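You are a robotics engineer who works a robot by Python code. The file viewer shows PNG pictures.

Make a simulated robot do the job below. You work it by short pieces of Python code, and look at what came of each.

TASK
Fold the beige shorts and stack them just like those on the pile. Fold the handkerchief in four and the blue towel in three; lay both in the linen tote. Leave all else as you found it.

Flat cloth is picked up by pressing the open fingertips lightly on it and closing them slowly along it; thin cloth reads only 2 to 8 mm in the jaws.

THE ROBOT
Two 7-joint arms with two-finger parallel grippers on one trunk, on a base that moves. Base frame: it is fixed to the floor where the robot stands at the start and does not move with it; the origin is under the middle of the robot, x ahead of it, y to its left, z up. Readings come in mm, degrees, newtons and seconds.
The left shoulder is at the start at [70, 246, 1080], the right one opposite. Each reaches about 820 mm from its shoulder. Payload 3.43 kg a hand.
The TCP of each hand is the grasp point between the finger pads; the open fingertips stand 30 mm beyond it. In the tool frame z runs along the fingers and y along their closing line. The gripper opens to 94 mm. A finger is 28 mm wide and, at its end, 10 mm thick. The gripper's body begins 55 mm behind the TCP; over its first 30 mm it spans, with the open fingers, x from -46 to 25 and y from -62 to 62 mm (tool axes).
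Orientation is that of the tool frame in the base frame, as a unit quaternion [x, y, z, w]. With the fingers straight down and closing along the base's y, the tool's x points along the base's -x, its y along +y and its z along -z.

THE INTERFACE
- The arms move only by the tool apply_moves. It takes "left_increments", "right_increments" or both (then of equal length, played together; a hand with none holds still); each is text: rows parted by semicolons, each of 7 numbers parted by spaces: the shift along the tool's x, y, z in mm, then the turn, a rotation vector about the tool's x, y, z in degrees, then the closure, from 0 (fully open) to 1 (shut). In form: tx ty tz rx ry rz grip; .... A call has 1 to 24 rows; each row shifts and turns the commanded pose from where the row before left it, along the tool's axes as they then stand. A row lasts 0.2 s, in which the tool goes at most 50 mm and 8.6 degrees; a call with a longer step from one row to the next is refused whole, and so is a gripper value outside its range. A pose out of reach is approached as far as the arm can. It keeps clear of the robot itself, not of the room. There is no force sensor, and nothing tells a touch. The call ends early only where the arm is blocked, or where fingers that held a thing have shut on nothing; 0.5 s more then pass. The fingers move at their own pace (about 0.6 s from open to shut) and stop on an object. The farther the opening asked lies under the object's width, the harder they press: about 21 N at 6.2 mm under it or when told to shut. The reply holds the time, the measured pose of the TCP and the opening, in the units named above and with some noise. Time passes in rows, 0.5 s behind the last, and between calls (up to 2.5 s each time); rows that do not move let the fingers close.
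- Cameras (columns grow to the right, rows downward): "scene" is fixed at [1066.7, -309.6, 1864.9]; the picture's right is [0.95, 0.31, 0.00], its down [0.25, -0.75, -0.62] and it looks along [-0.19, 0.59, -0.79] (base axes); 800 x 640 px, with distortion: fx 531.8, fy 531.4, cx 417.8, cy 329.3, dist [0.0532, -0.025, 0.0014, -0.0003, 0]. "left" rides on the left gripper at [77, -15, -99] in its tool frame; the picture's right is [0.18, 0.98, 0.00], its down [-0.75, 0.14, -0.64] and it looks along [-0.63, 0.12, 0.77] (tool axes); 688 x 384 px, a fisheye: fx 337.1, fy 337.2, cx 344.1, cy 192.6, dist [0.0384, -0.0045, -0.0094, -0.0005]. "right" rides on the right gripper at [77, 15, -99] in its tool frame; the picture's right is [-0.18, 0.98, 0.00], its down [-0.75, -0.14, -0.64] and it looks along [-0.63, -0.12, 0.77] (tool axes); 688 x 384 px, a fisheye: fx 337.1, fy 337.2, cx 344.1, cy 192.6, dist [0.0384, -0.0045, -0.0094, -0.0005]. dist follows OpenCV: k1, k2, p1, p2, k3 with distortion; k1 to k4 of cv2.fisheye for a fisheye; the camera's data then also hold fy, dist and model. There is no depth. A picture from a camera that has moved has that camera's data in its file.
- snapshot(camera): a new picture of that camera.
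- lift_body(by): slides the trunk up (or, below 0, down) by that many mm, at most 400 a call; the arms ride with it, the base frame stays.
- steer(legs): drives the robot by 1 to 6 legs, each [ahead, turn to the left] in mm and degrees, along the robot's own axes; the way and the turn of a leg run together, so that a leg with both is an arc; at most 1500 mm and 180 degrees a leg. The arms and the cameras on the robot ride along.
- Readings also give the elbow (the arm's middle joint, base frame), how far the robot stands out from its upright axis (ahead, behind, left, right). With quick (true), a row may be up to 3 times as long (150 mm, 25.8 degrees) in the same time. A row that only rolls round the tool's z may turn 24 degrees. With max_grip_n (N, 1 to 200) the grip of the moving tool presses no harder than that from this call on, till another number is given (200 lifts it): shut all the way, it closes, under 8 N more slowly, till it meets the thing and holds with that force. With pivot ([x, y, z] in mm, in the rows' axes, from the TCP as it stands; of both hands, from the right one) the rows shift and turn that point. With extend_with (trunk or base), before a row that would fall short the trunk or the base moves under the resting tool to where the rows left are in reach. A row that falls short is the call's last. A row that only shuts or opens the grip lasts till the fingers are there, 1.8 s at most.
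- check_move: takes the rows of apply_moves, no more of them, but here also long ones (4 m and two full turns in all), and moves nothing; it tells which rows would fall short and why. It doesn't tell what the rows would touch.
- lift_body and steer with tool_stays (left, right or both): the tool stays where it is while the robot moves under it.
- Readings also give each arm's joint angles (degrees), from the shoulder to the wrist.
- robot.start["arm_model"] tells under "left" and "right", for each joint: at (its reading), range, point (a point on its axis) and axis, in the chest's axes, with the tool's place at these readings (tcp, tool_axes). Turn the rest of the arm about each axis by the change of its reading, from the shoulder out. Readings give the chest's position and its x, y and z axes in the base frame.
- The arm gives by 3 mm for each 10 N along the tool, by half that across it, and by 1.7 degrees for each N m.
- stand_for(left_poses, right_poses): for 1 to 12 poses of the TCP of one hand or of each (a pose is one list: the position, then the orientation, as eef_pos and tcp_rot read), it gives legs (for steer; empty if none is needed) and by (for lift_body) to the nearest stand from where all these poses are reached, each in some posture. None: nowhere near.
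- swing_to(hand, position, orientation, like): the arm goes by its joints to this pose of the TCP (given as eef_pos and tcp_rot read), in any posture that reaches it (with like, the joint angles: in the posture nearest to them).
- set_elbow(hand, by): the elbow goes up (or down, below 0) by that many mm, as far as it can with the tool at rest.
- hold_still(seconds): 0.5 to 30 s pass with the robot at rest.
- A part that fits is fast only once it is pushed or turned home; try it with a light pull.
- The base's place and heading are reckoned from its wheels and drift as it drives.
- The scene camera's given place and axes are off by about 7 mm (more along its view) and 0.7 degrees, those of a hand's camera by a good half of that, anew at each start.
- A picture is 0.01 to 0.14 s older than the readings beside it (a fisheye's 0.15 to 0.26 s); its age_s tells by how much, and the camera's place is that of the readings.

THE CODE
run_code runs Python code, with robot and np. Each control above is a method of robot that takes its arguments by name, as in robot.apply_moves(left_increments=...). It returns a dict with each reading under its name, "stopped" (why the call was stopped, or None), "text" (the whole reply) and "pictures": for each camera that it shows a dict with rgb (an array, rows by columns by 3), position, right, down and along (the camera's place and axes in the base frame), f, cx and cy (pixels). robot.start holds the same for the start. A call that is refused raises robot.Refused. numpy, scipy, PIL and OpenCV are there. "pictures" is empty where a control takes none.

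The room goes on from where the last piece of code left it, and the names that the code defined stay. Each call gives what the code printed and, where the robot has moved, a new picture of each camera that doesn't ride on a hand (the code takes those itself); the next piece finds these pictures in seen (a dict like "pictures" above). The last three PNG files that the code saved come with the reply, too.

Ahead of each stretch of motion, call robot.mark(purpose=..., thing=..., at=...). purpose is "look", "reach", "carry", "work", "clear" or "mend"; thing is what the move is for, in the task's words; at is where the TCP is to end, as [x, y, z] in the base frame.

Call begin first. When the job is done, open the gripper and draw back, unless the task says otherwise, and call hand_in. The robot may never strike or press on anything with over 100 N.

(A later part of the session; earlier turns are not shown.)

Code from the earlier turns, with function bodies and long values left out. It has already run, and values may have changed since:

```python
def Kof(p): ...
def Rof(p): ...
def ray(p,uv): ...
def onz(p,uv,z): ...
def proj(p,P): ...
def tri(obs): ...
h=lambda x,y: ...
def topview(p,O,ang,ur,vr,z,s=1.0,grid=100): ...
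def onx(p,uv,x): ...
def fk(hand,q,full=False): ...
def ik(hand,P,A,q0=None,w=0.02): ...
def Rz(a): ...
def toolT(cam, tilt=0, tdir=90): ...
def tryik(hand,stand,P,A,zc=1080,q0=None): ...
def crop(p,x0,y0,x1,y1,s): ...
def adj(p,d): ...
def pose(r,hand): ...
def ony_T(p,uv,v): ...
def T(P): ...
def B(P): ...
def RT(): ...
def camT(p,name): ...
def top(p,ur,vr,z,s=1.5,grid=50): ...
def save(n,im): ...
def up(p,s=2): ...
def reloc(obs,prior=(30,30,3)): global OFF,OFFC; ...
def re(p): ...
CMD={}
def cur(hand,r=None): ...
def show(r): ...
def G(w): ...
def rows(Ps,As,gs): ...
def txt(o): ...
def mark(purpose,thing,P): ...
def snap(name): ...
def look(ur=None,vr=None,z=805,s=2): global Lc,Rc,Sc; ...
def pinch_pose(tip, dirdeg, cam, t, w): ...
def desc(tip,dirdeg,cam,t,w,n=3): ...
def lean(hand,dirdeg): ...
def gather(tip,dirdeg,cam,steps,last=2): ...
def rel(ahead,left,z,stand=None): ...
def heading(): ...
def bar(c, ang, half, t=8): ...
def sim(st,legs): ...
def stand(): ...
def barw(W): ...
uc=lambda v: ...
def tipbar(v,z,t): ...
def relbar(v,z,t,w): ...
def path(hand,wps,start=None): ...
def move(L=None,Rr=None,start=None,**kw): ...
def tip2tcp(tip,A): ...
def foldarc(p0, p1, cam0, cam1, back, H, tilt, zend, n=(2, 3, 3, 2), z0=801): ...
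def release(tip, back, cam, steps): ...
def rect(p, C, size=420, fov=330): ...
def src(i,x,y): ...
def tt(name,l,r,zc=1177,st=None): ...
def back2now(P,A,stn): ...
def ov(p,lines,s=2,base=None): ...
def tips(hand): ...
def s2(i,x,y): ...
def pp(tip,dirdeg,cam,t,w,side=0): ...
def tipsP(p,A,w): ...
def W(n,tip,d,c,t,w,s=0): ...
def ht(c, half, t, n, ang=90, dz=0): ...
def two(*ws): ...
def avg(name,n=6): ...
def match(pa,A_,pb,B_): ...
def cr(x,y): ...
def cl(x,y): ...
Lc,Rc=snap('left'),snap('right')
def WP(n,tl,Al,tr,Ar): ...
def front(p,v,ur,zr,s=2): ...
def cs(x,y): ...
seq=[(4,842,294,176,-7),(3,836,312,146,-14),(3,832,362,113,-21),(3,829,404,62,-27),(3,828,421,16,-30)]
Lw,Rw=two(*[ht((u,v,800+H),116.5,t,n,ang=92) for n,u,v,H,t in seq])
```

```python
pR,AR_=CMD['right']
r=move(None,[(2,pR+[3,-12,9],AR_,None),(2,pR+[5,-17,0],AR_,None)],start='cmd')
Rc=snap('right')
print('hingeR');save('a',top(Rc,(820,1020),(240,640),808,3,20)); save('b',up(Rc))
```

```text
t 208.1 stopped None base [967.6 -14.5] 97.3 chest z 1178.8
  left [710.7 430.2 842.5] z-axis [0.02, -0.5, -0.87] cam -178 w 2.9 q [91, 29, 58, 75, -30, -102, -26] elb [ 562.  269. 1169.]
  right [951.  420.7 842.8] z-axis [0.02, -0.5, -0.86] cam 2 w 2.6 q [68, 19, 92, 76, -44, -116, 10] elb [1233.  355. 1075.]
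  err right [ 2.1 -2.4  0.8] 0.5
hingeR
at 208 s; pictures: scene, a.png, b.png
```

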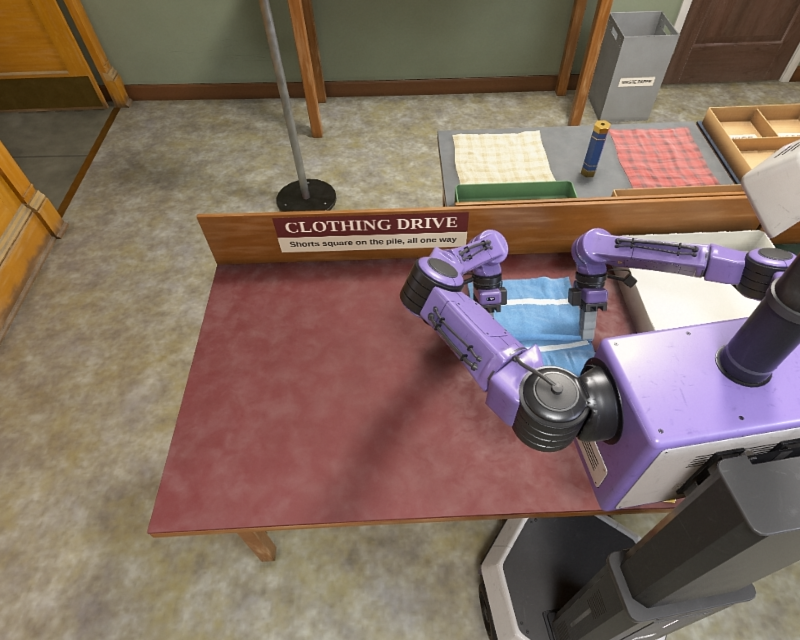

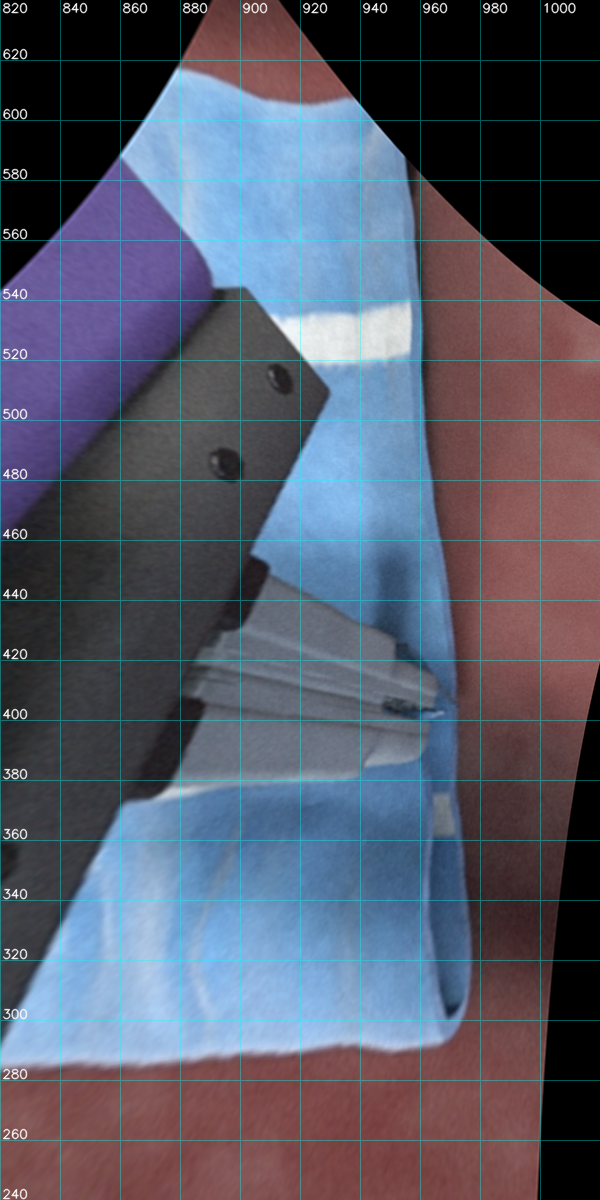

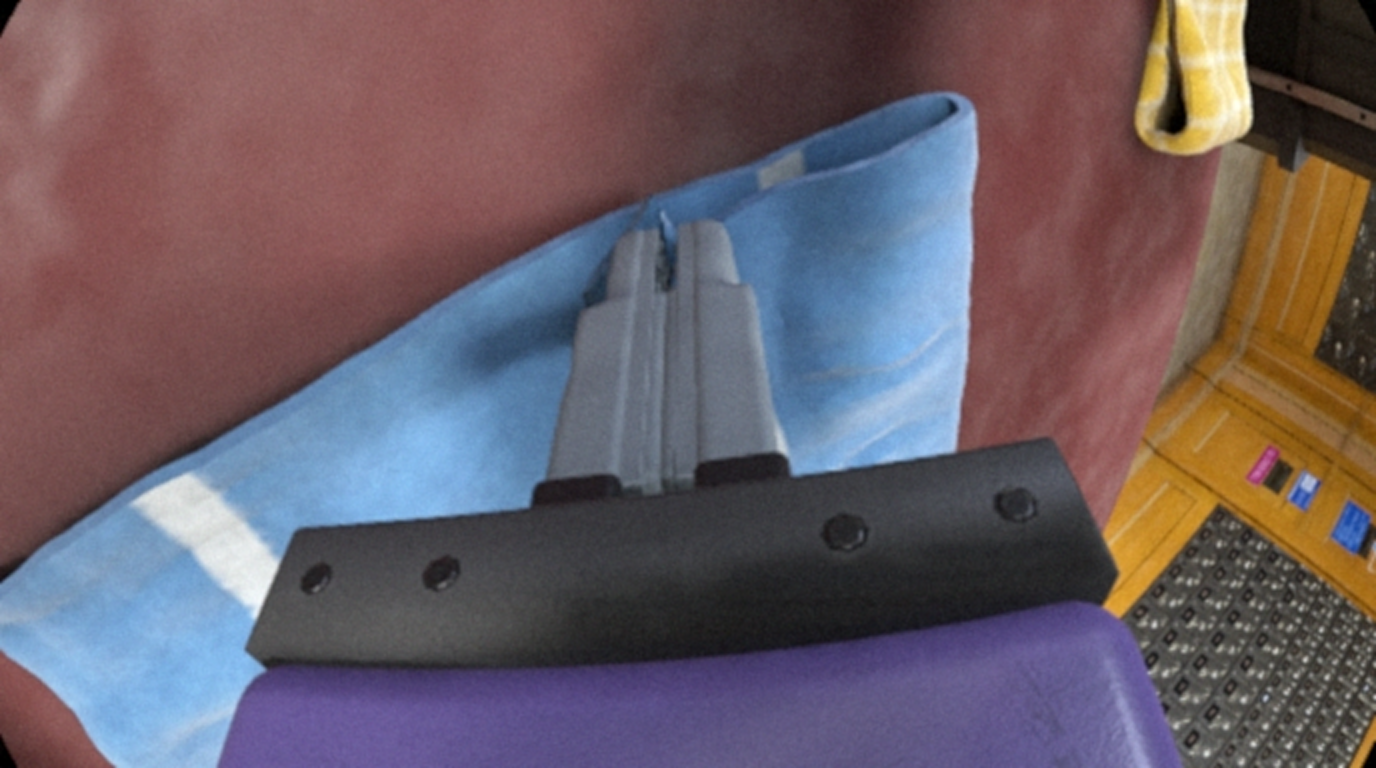

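```python
st=[(2,2,817,26,10),(3,14,813.5,15,16),(3,48,812.5,9,18)]
Lw=release((711.5,416),272,182,st); Rw=release((951,405),272,2,st)
tL=np.array([710,580,802.]); tR=np.array([930,583,802.])
Lw+=[(3,*pp((712,520,845),271,181,4,36),36),(3,*pp(tL+[0,-4,38],271,181,4,42),42)]
Rw+=[(3,*pp((940,515,845),271,1,4,36),36),(3,*pp(tR+[0,-4,38],271,1,4,42),42)]
move(Lw+[W(3,tL,271,181,4,42)],Rw+[W(3,tR,271,1,4,42)],check=True,start='cmd')
```

```text
left 17 rows max 27.5 3.7
right 17 rows max 29.6 3.7
every row is in reach
at 208 s; pictures: scene
```

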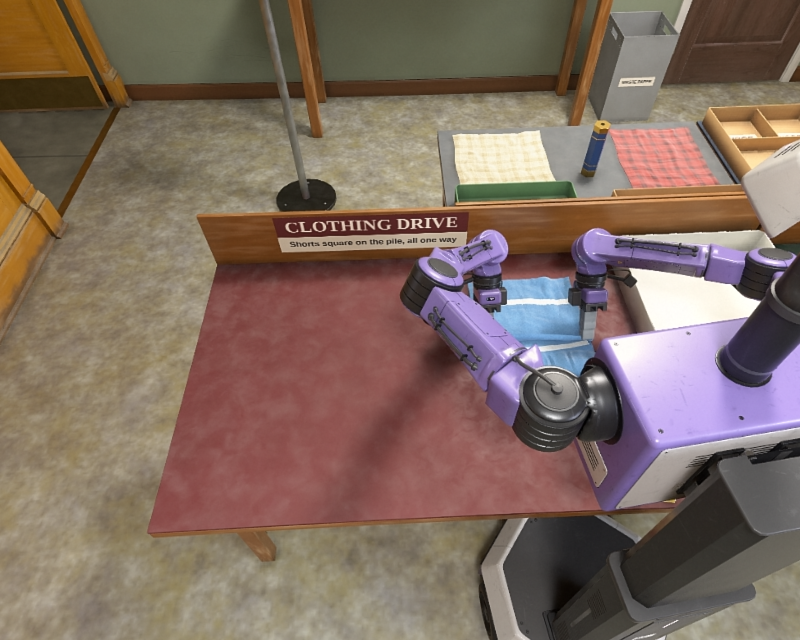

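```python
mark('reach','blue towel',pp(tL,271,181,4,42)[0])
r=move(Lw,Rw,start='cmd')
look((600,1100),(150,750),806,2)
save('c',np.hstack([top(Lc,(660,860),(240,660),806,3,20),top(Rc,(820,1020),(240,660),806,3,20)]))
```

```text
t 211.7 stopped None base [967.6 -14.5] 97.3 chest z 1177.8
  left [708.3 597.7 868.3] z-axis [0.0, -0.07, -1.0] cam -179 w 43.2 q [87, 15, 68, 43, -46, -91, -43] elb [ 629.  298. 1151.]
  right [931.1 599.6 867.8] z-axis [0.0, -0.07, -1.0] cam 1 w 40.3 q [75, 2, 98, 41, -70, -104, -13] elb [1147.  361. 1105.]
  err left [-1.3 -1.3 -0.2] 0.3
  err right [ 1.5 -2.4 -0.7] 0.3
at 212 s; pictures: scene, a.png, b.png, c.png
```

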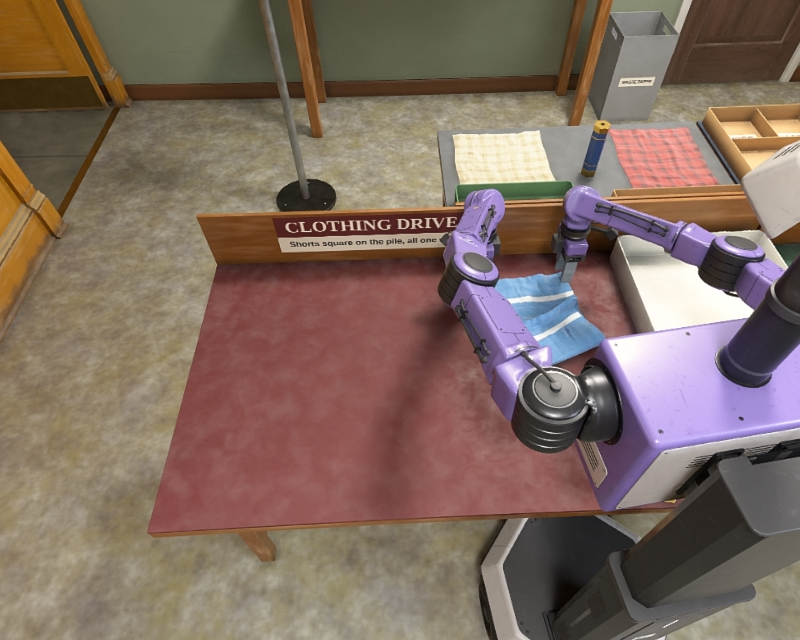

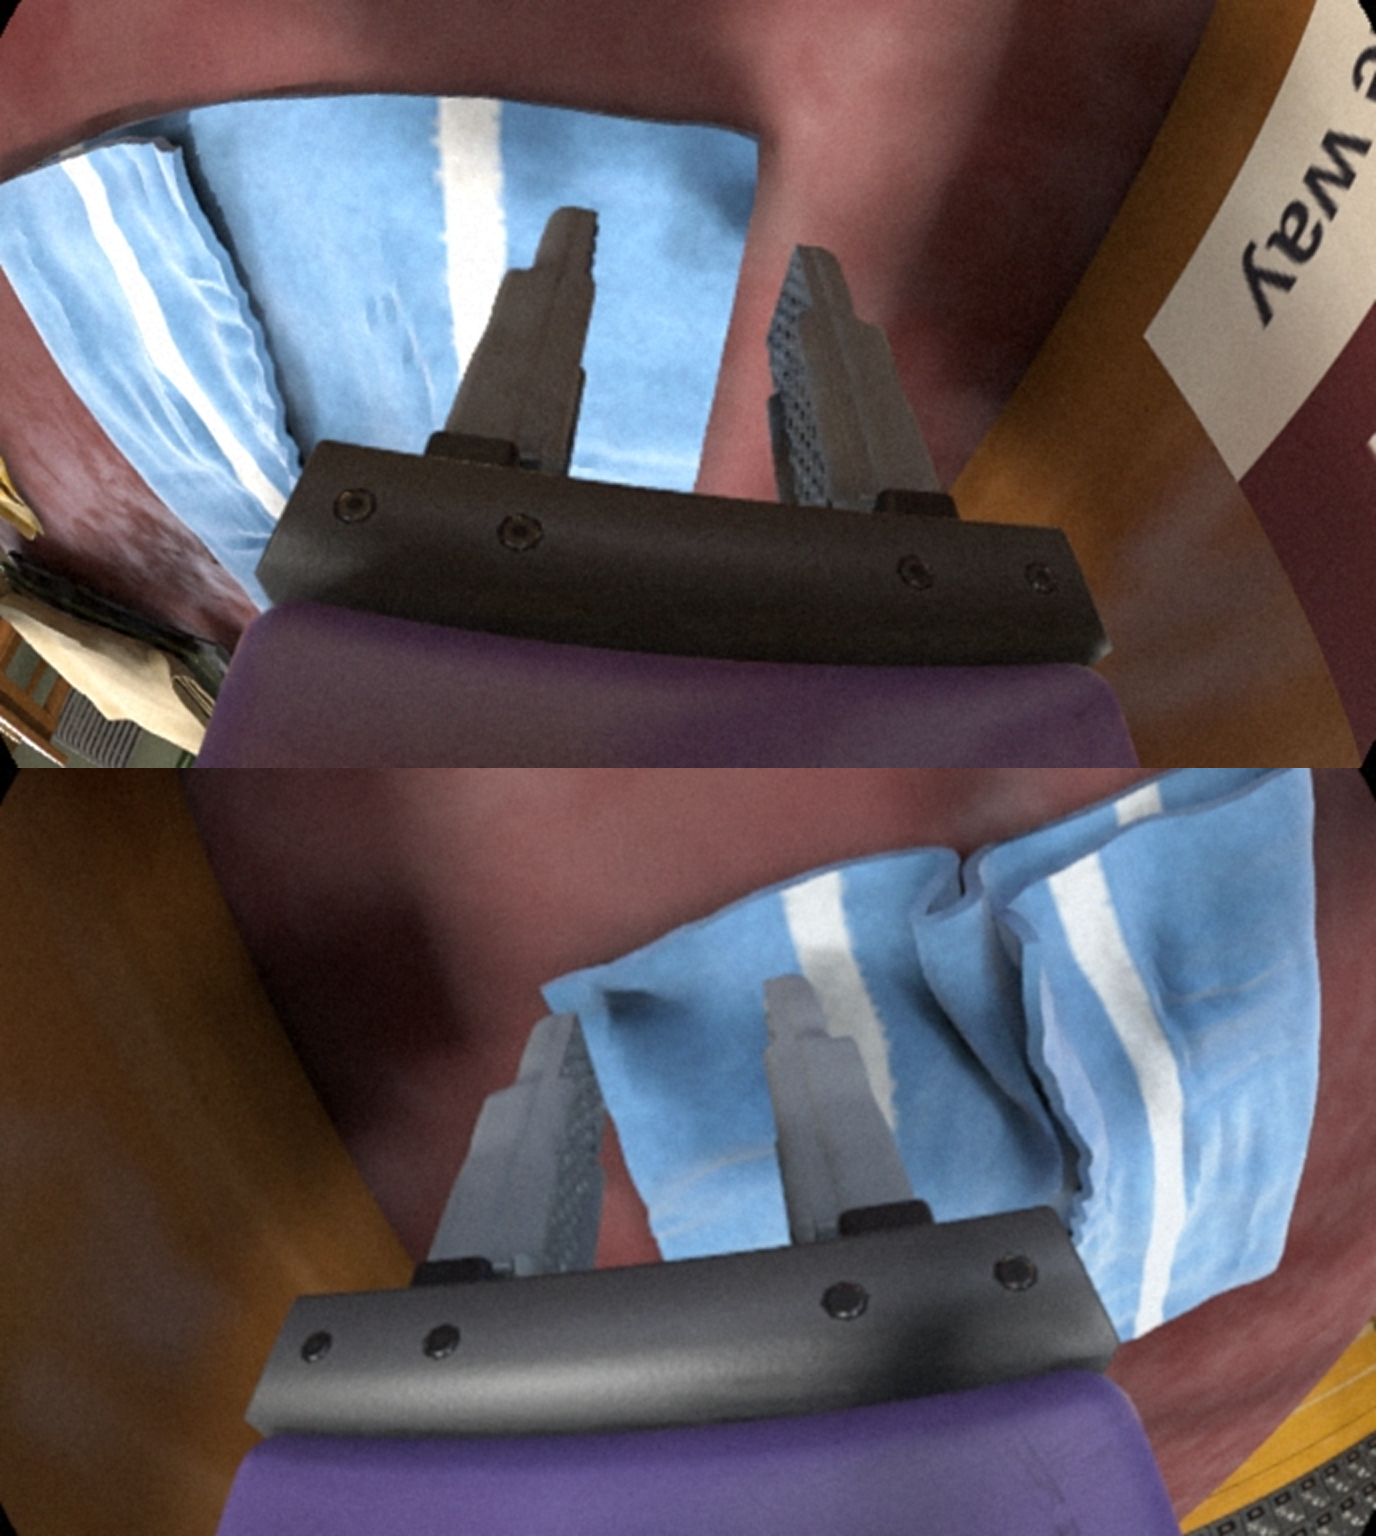

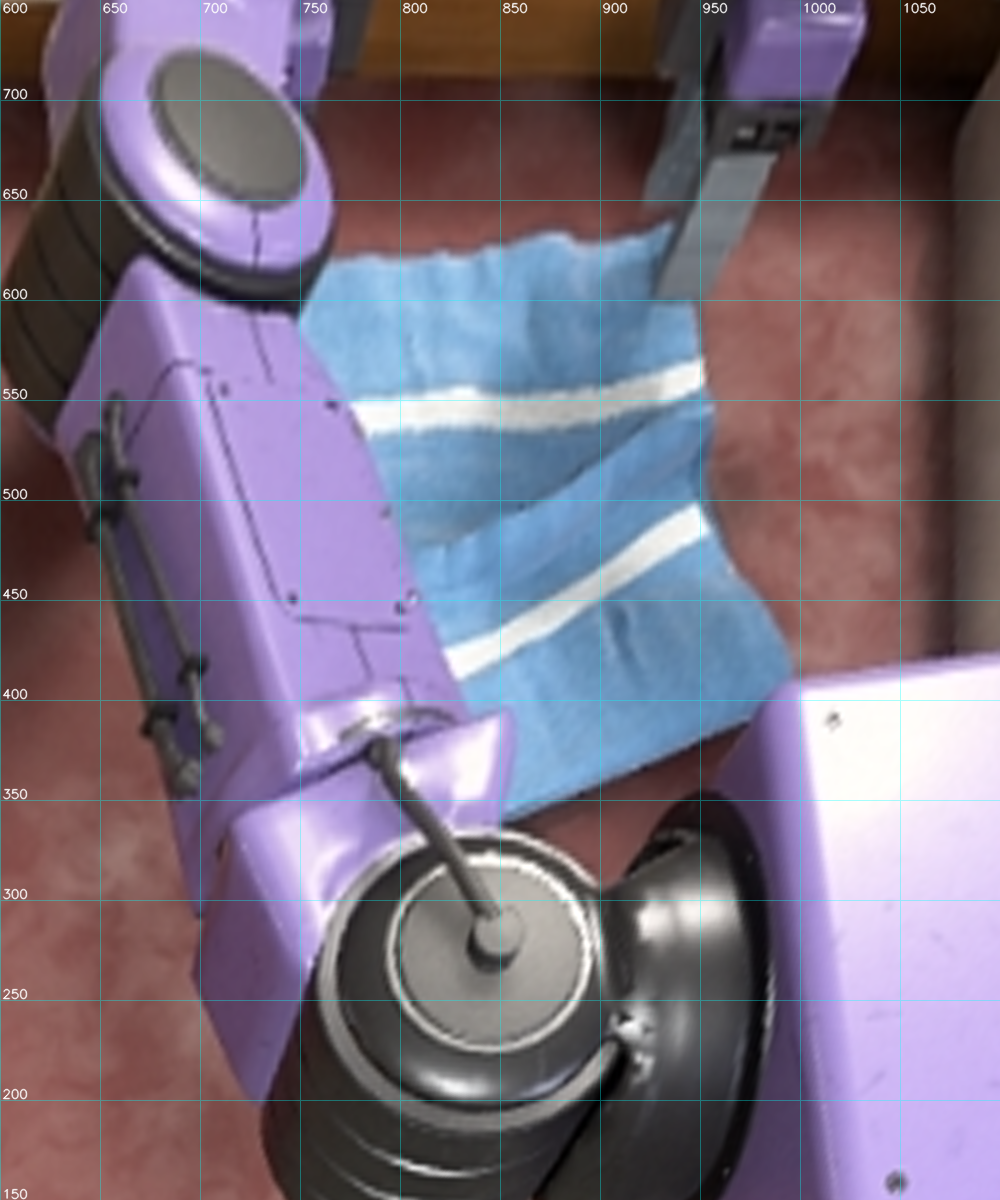

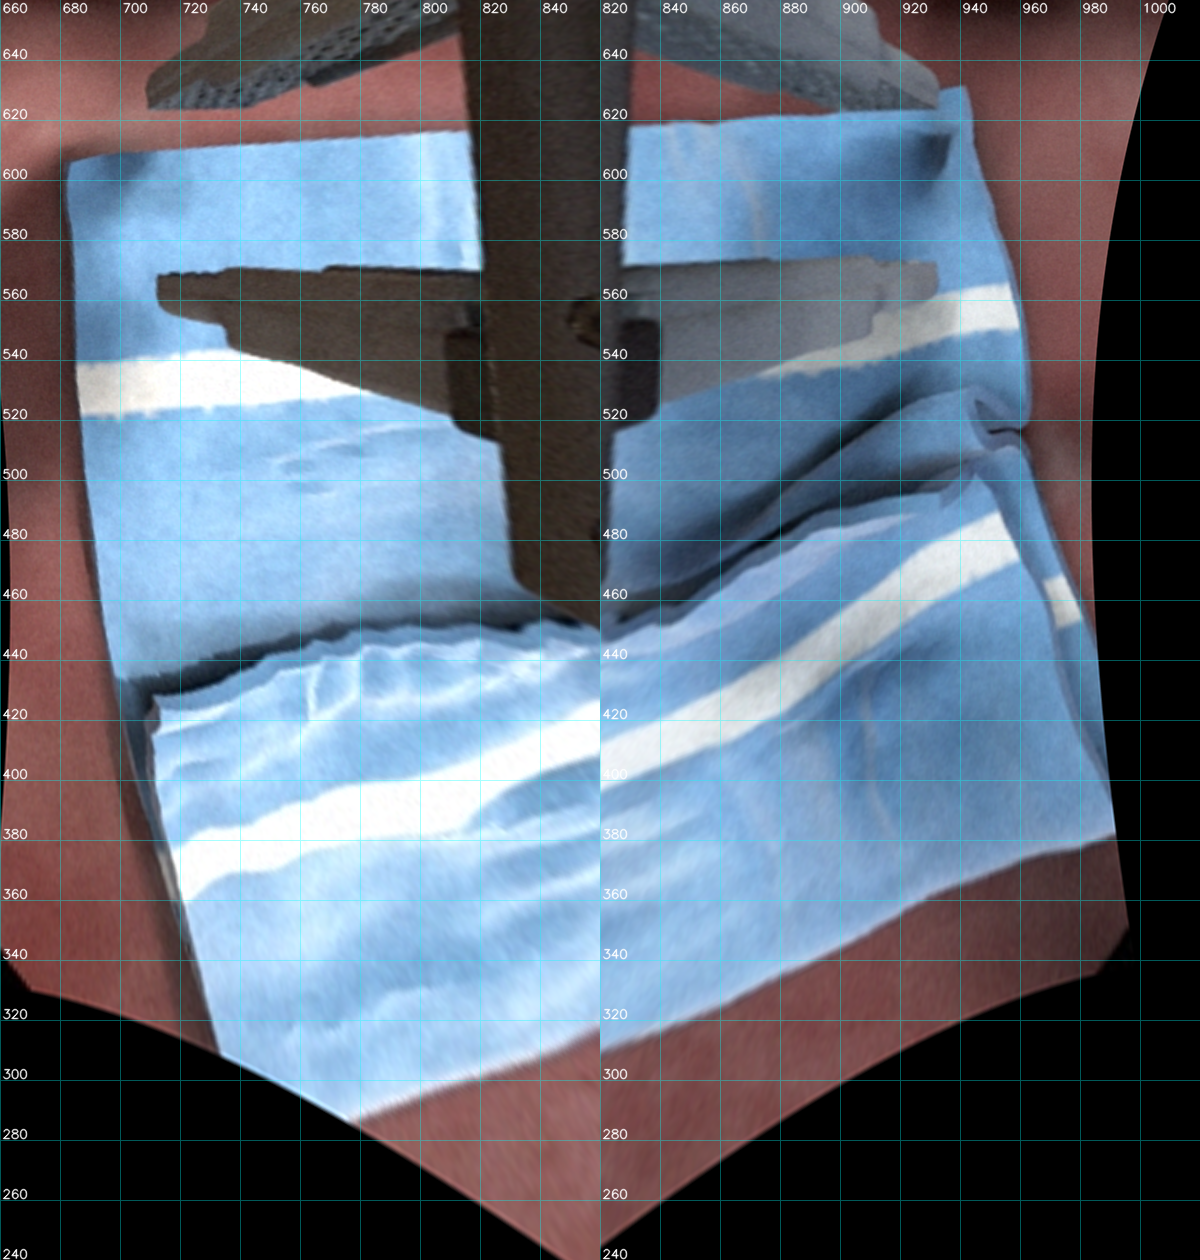

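```python
tL=np.array([711,581,801.]); tR=np.array([923,596,801.])
def gath(tip,d,c,t,w0):
    return [W(2,tip+[0,0,10],d,c,t,w0),W(2,tip,d,c,t,w0),W(2,tip,d,c,t+1,30),W(2,tip,d,c,t+2,18),W(2,tip,d,c,t+2,6),(2,None,None,0),(2,None,None,0)]
Lw=gath(tL,274,184,3,41); Rw=gath(tR,278,8,3,41)
move(Lw,Rw,check=True,start='cmd')
save('a',crop(Rc,430,20,600,240,6))
```

```text
left 14 rows max 14.8 1.6
right 14 rows max 18.1 3.5
right hand would fall short: row 3 (row 3: the arm is stretched; short by 7.0 mm and 0.0 degrees; another posture of the arm reaches the last pose; with extend_with the robot looks for a place from which the rows are in reach)
at 212 s; pictures: scene, a.png
```

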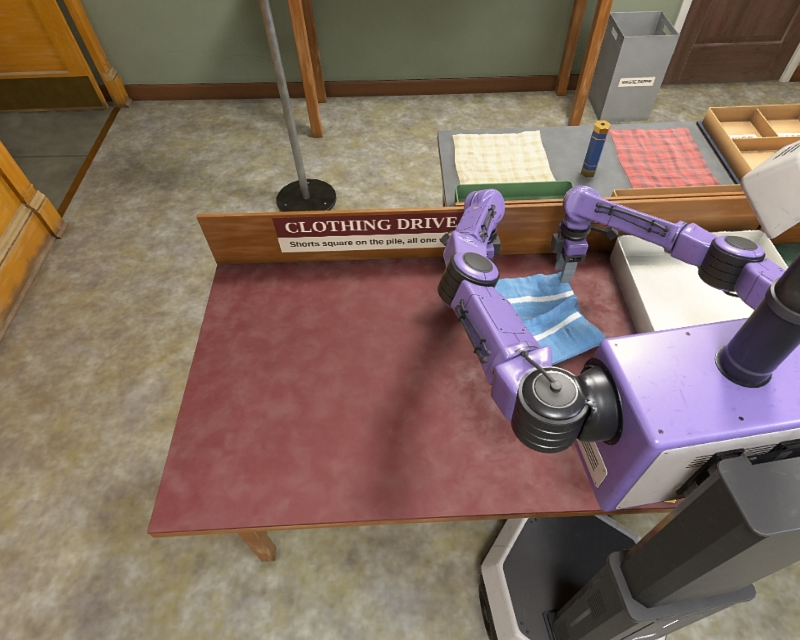

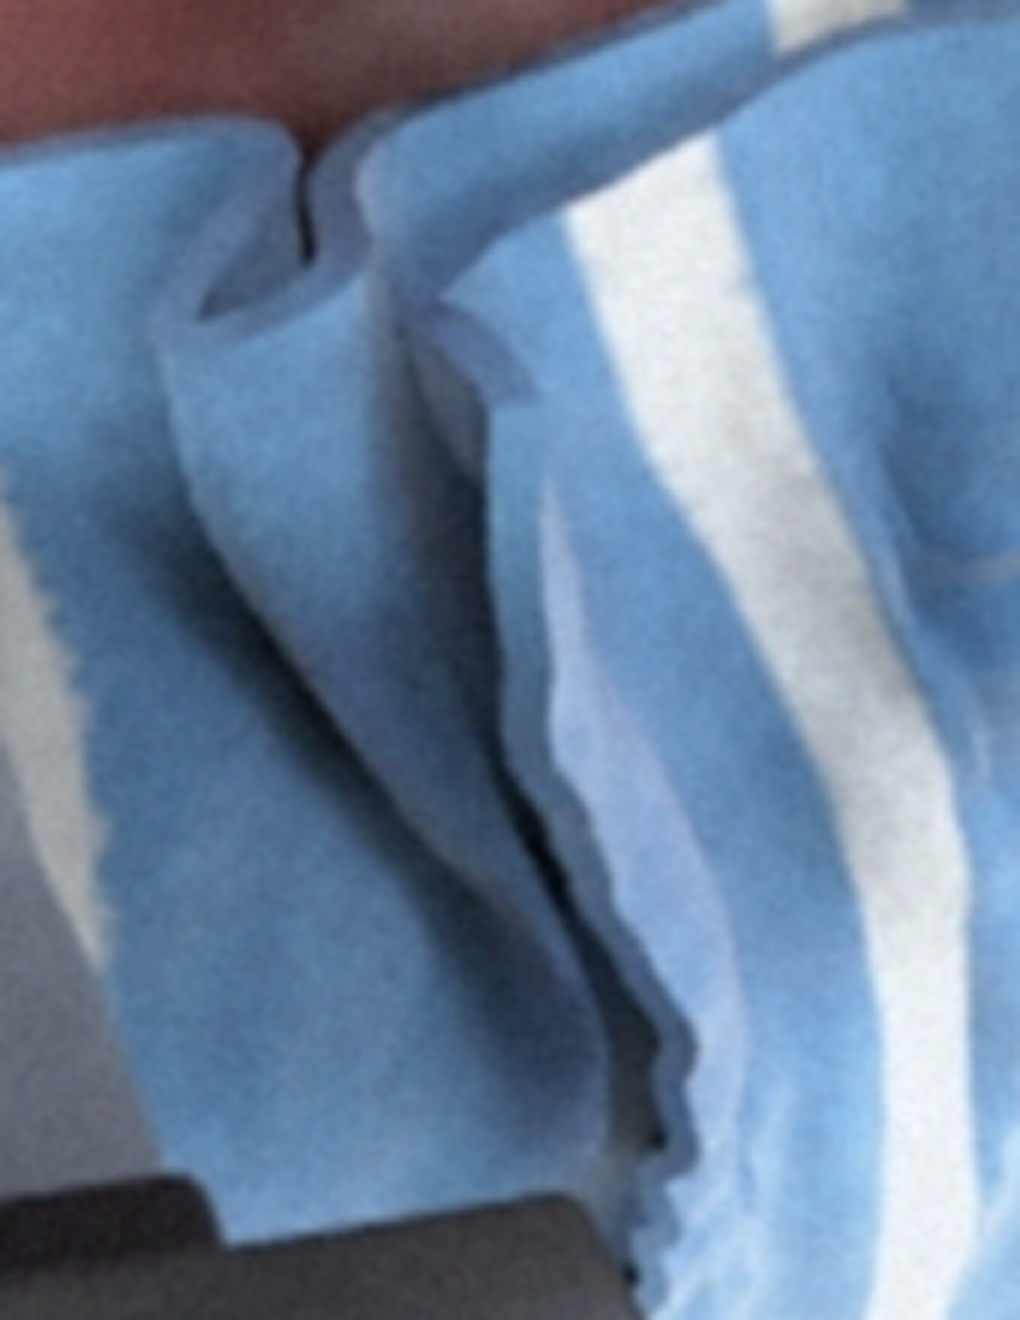

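```python
mark('reach','blue towel',pp(tL,274,184,3,41)[0])
r=robot.lift_body(by=-20); show(r)
for hd in('left','right'): CMD[hd]=cur(hd)
def gath(tip,d,c,t,w0,s=0,n0=3):
    return [W(n0,tip+[0,0,11],d,c,t,w0,s),W(2,tip,d,c,t,w0,s),W(2,tip,d,c,t+1,30,s),W(2,tip,d,c,t+2,18,s),W(2,tip,d,c,t+2,6,s),(2,None,None,0),(2,None,None,0)]
tR=np.array([924,596,801.8])
Lw=gath(tL,274,184,3,41); Rw=gath(tR,278,8,3,41,-6)
r=move(Lw,Rw)
look()
```

```text
t 212.7 stopped None base [967.6 -14.5] 97.3 chest z 1157.9
  left [707.5 597.5 848.9] z-axis [0.0, -0.07, -1.0] cam -179 w 43.2 q [87, 15, 69, 43, -47, -91, -43] elb [ 629.  298. 1131.]
  right [931.  599.8 848. ] z-axis [0.0, -0.07, -1.0] cam 1 w 40.3 q [74, 2, 99, 40, -71, -104, -13] elb [1147.  361. 1084.]
t 216.8 stopped None base [967.6 -14.5] 97.3 chest z 1158.0
  left [711.4 586.5 833. ] z-axis [0.0, -0.09, -1.0] cam -176 w 5.0 q [86, 15, 67, 45, -47, -89, -40] elb [ 627.  297. 1127.]
  right [926.4 601.4 833.5] z-axis [-0.08, -0.1, -0.99] cam 8 w 4.8 q [73, 1, 100, 36, -69, -100, -26] elb [1142.  358. 1078.]
  err left [ 0.8 -0.1  2.4] 0.3
  err right [ 0.1 -0.5  2.2] 0.4
at 217 s; pictures: scene, a.png
```

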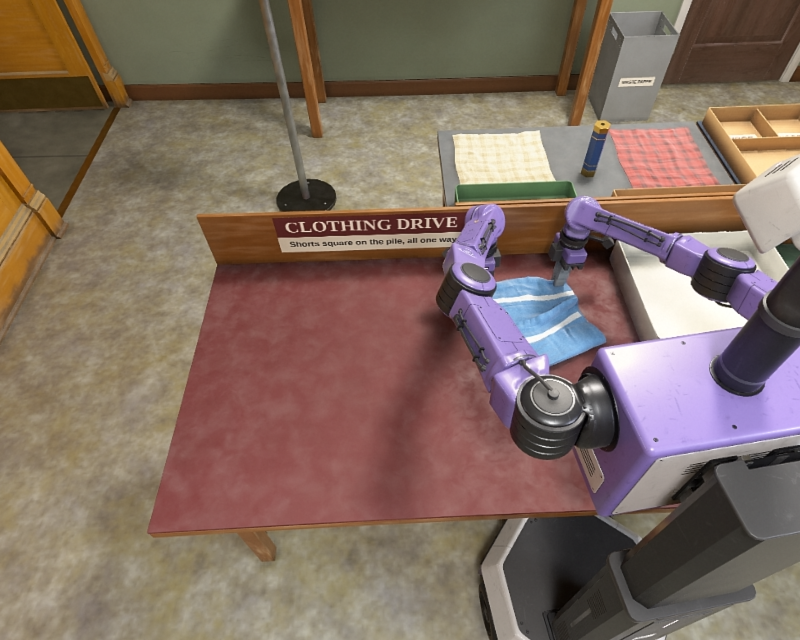

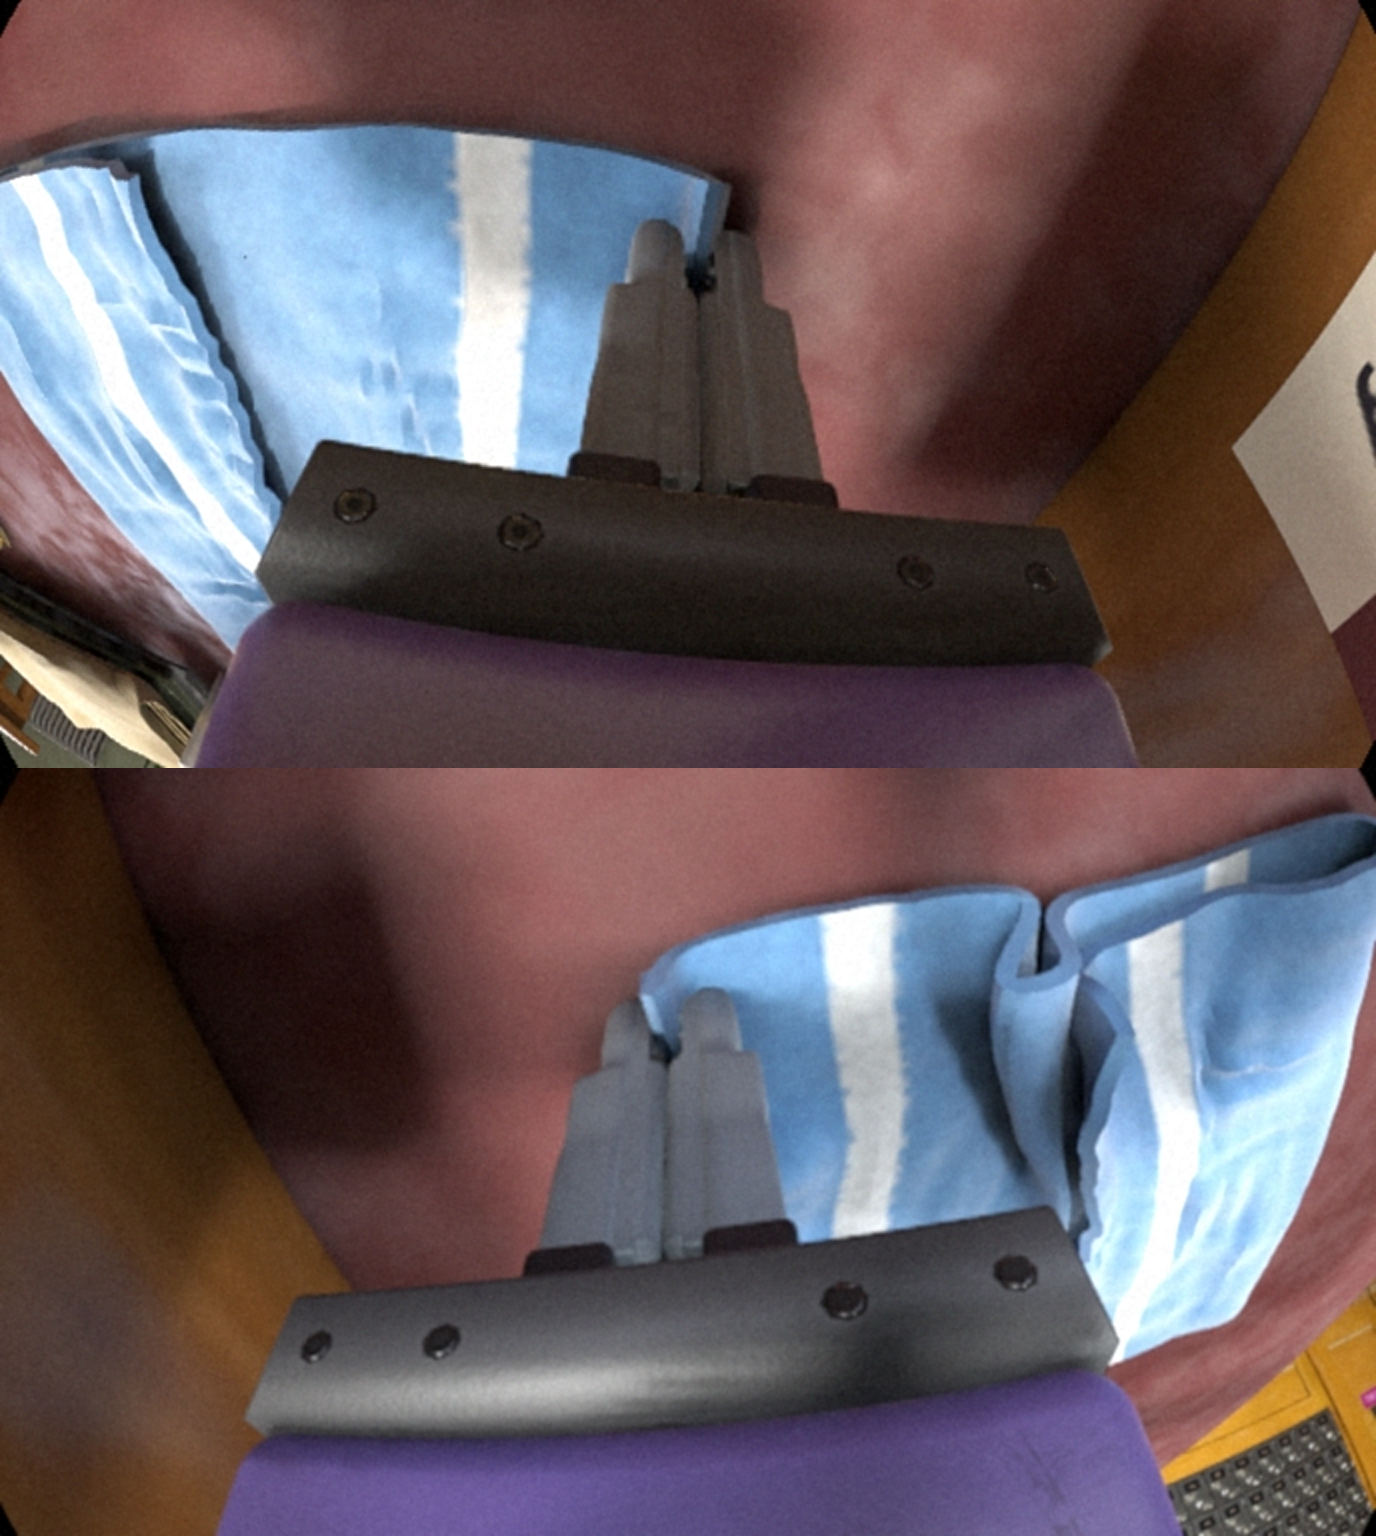

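```python
save('a',np.hstack([top(Lc,(640,900),(240,660),808,2.5,20),top(Rc,(760,1040),(240,660),808,2.5,20)]))
print('hinge',[onz(Rc,h(x,y-768),812).round().tolist() for x,y in[(1375,950),(1345,1080),(1300,1210),(1243,1314)]])
print('right side',[onz(Rc,h(x,y-768),804).round().tolist() for x,y in[(1355,818),(1230,853),(1075,897),(1010,890),(860,905)]])
print('left side',[onz(Lc,h(x,y),804).round().tolist() for x,y in[(35,160),(150,145),(300,130),(495,135)]])
print('left side from right cam',[onz(Rc,h(x,y-768),808).round().tolist() for x,y in[(1243,1314),(1190,1333),(1125,1360)]])
```

```text
hinge [[960.0, 378.0, 812.0], [904.0, 351.0, 812.0], [822.0, 311.0, 812.0], [721.0, 274.0, 812.0]]
right side [[998.0, 406.0, 804.0], [978.0, 459.0, 804.0], [962.0, 507.0, 804.0], [963.0, 525.0, 804.0], [959.0, 560.0, 804.0]]
left side [[716.0, 374.0, 804.0], [706.0, 434.0, 804.0], [695.0, 486.0, 804.0], [688.0, 535.0, 804.0]]
left side from right cam [[710.0, 263.0, 808.0], [708.0, 310.0, 808.0], [697.0, 356.0, 808.0]]
at 217 s; pictures: a.png
```

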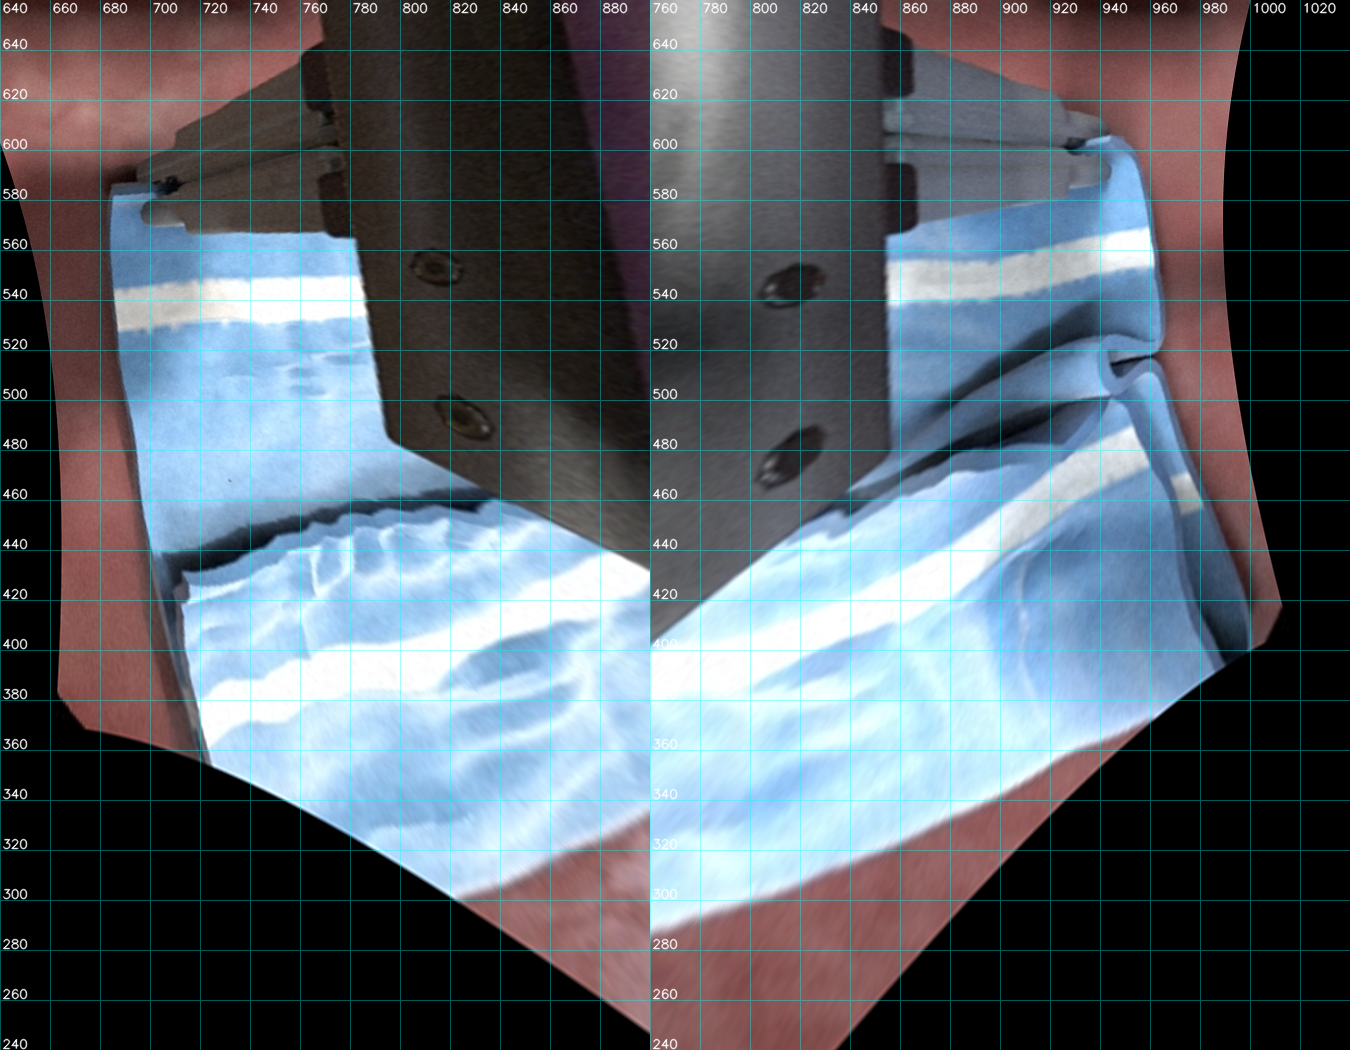

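```python
Lw,Rw=two(ht((808,596,835),108,0,3,ang=98),ht((780,602,888),108,8,5,ang=109))
mark('work','blue towel',Lw[-1][1])
r=move(Lw,Rw,start='cmd')
look((600,1100),(150,750),808,2)
save('c',np.hstack([top(Lc,(640,900),(240,660),808,2.5,20),top(Rc,(760,1040),(240,660),808,2.5,20)]))
```

```text
t 219.1 stopped None base [967.6 -14.5] 97.3 chest z 1158.6
  left [679.9 563.4 916.8] z-axis [-0.04, 0.13, -0.99] cam -161 w 4.8 q [103, 34, 62, 79, -59, -79, -15] elb [ 542.  252. 1202.]
  right [883.5 633.5 916.6] z-axis [-0.04, 0.13, -0.99] cam 19 w 4.8 q [82, -4, 98, 36, -76, -98, -31] elb [1116.  360. 1121.]
  err left [ 0.6  0.5 -0.9] 0.4
  err right [ 0.   0.3 -1.1] 0.5
at 219 s; pictures: scene, a.png, b.png, c.png
```

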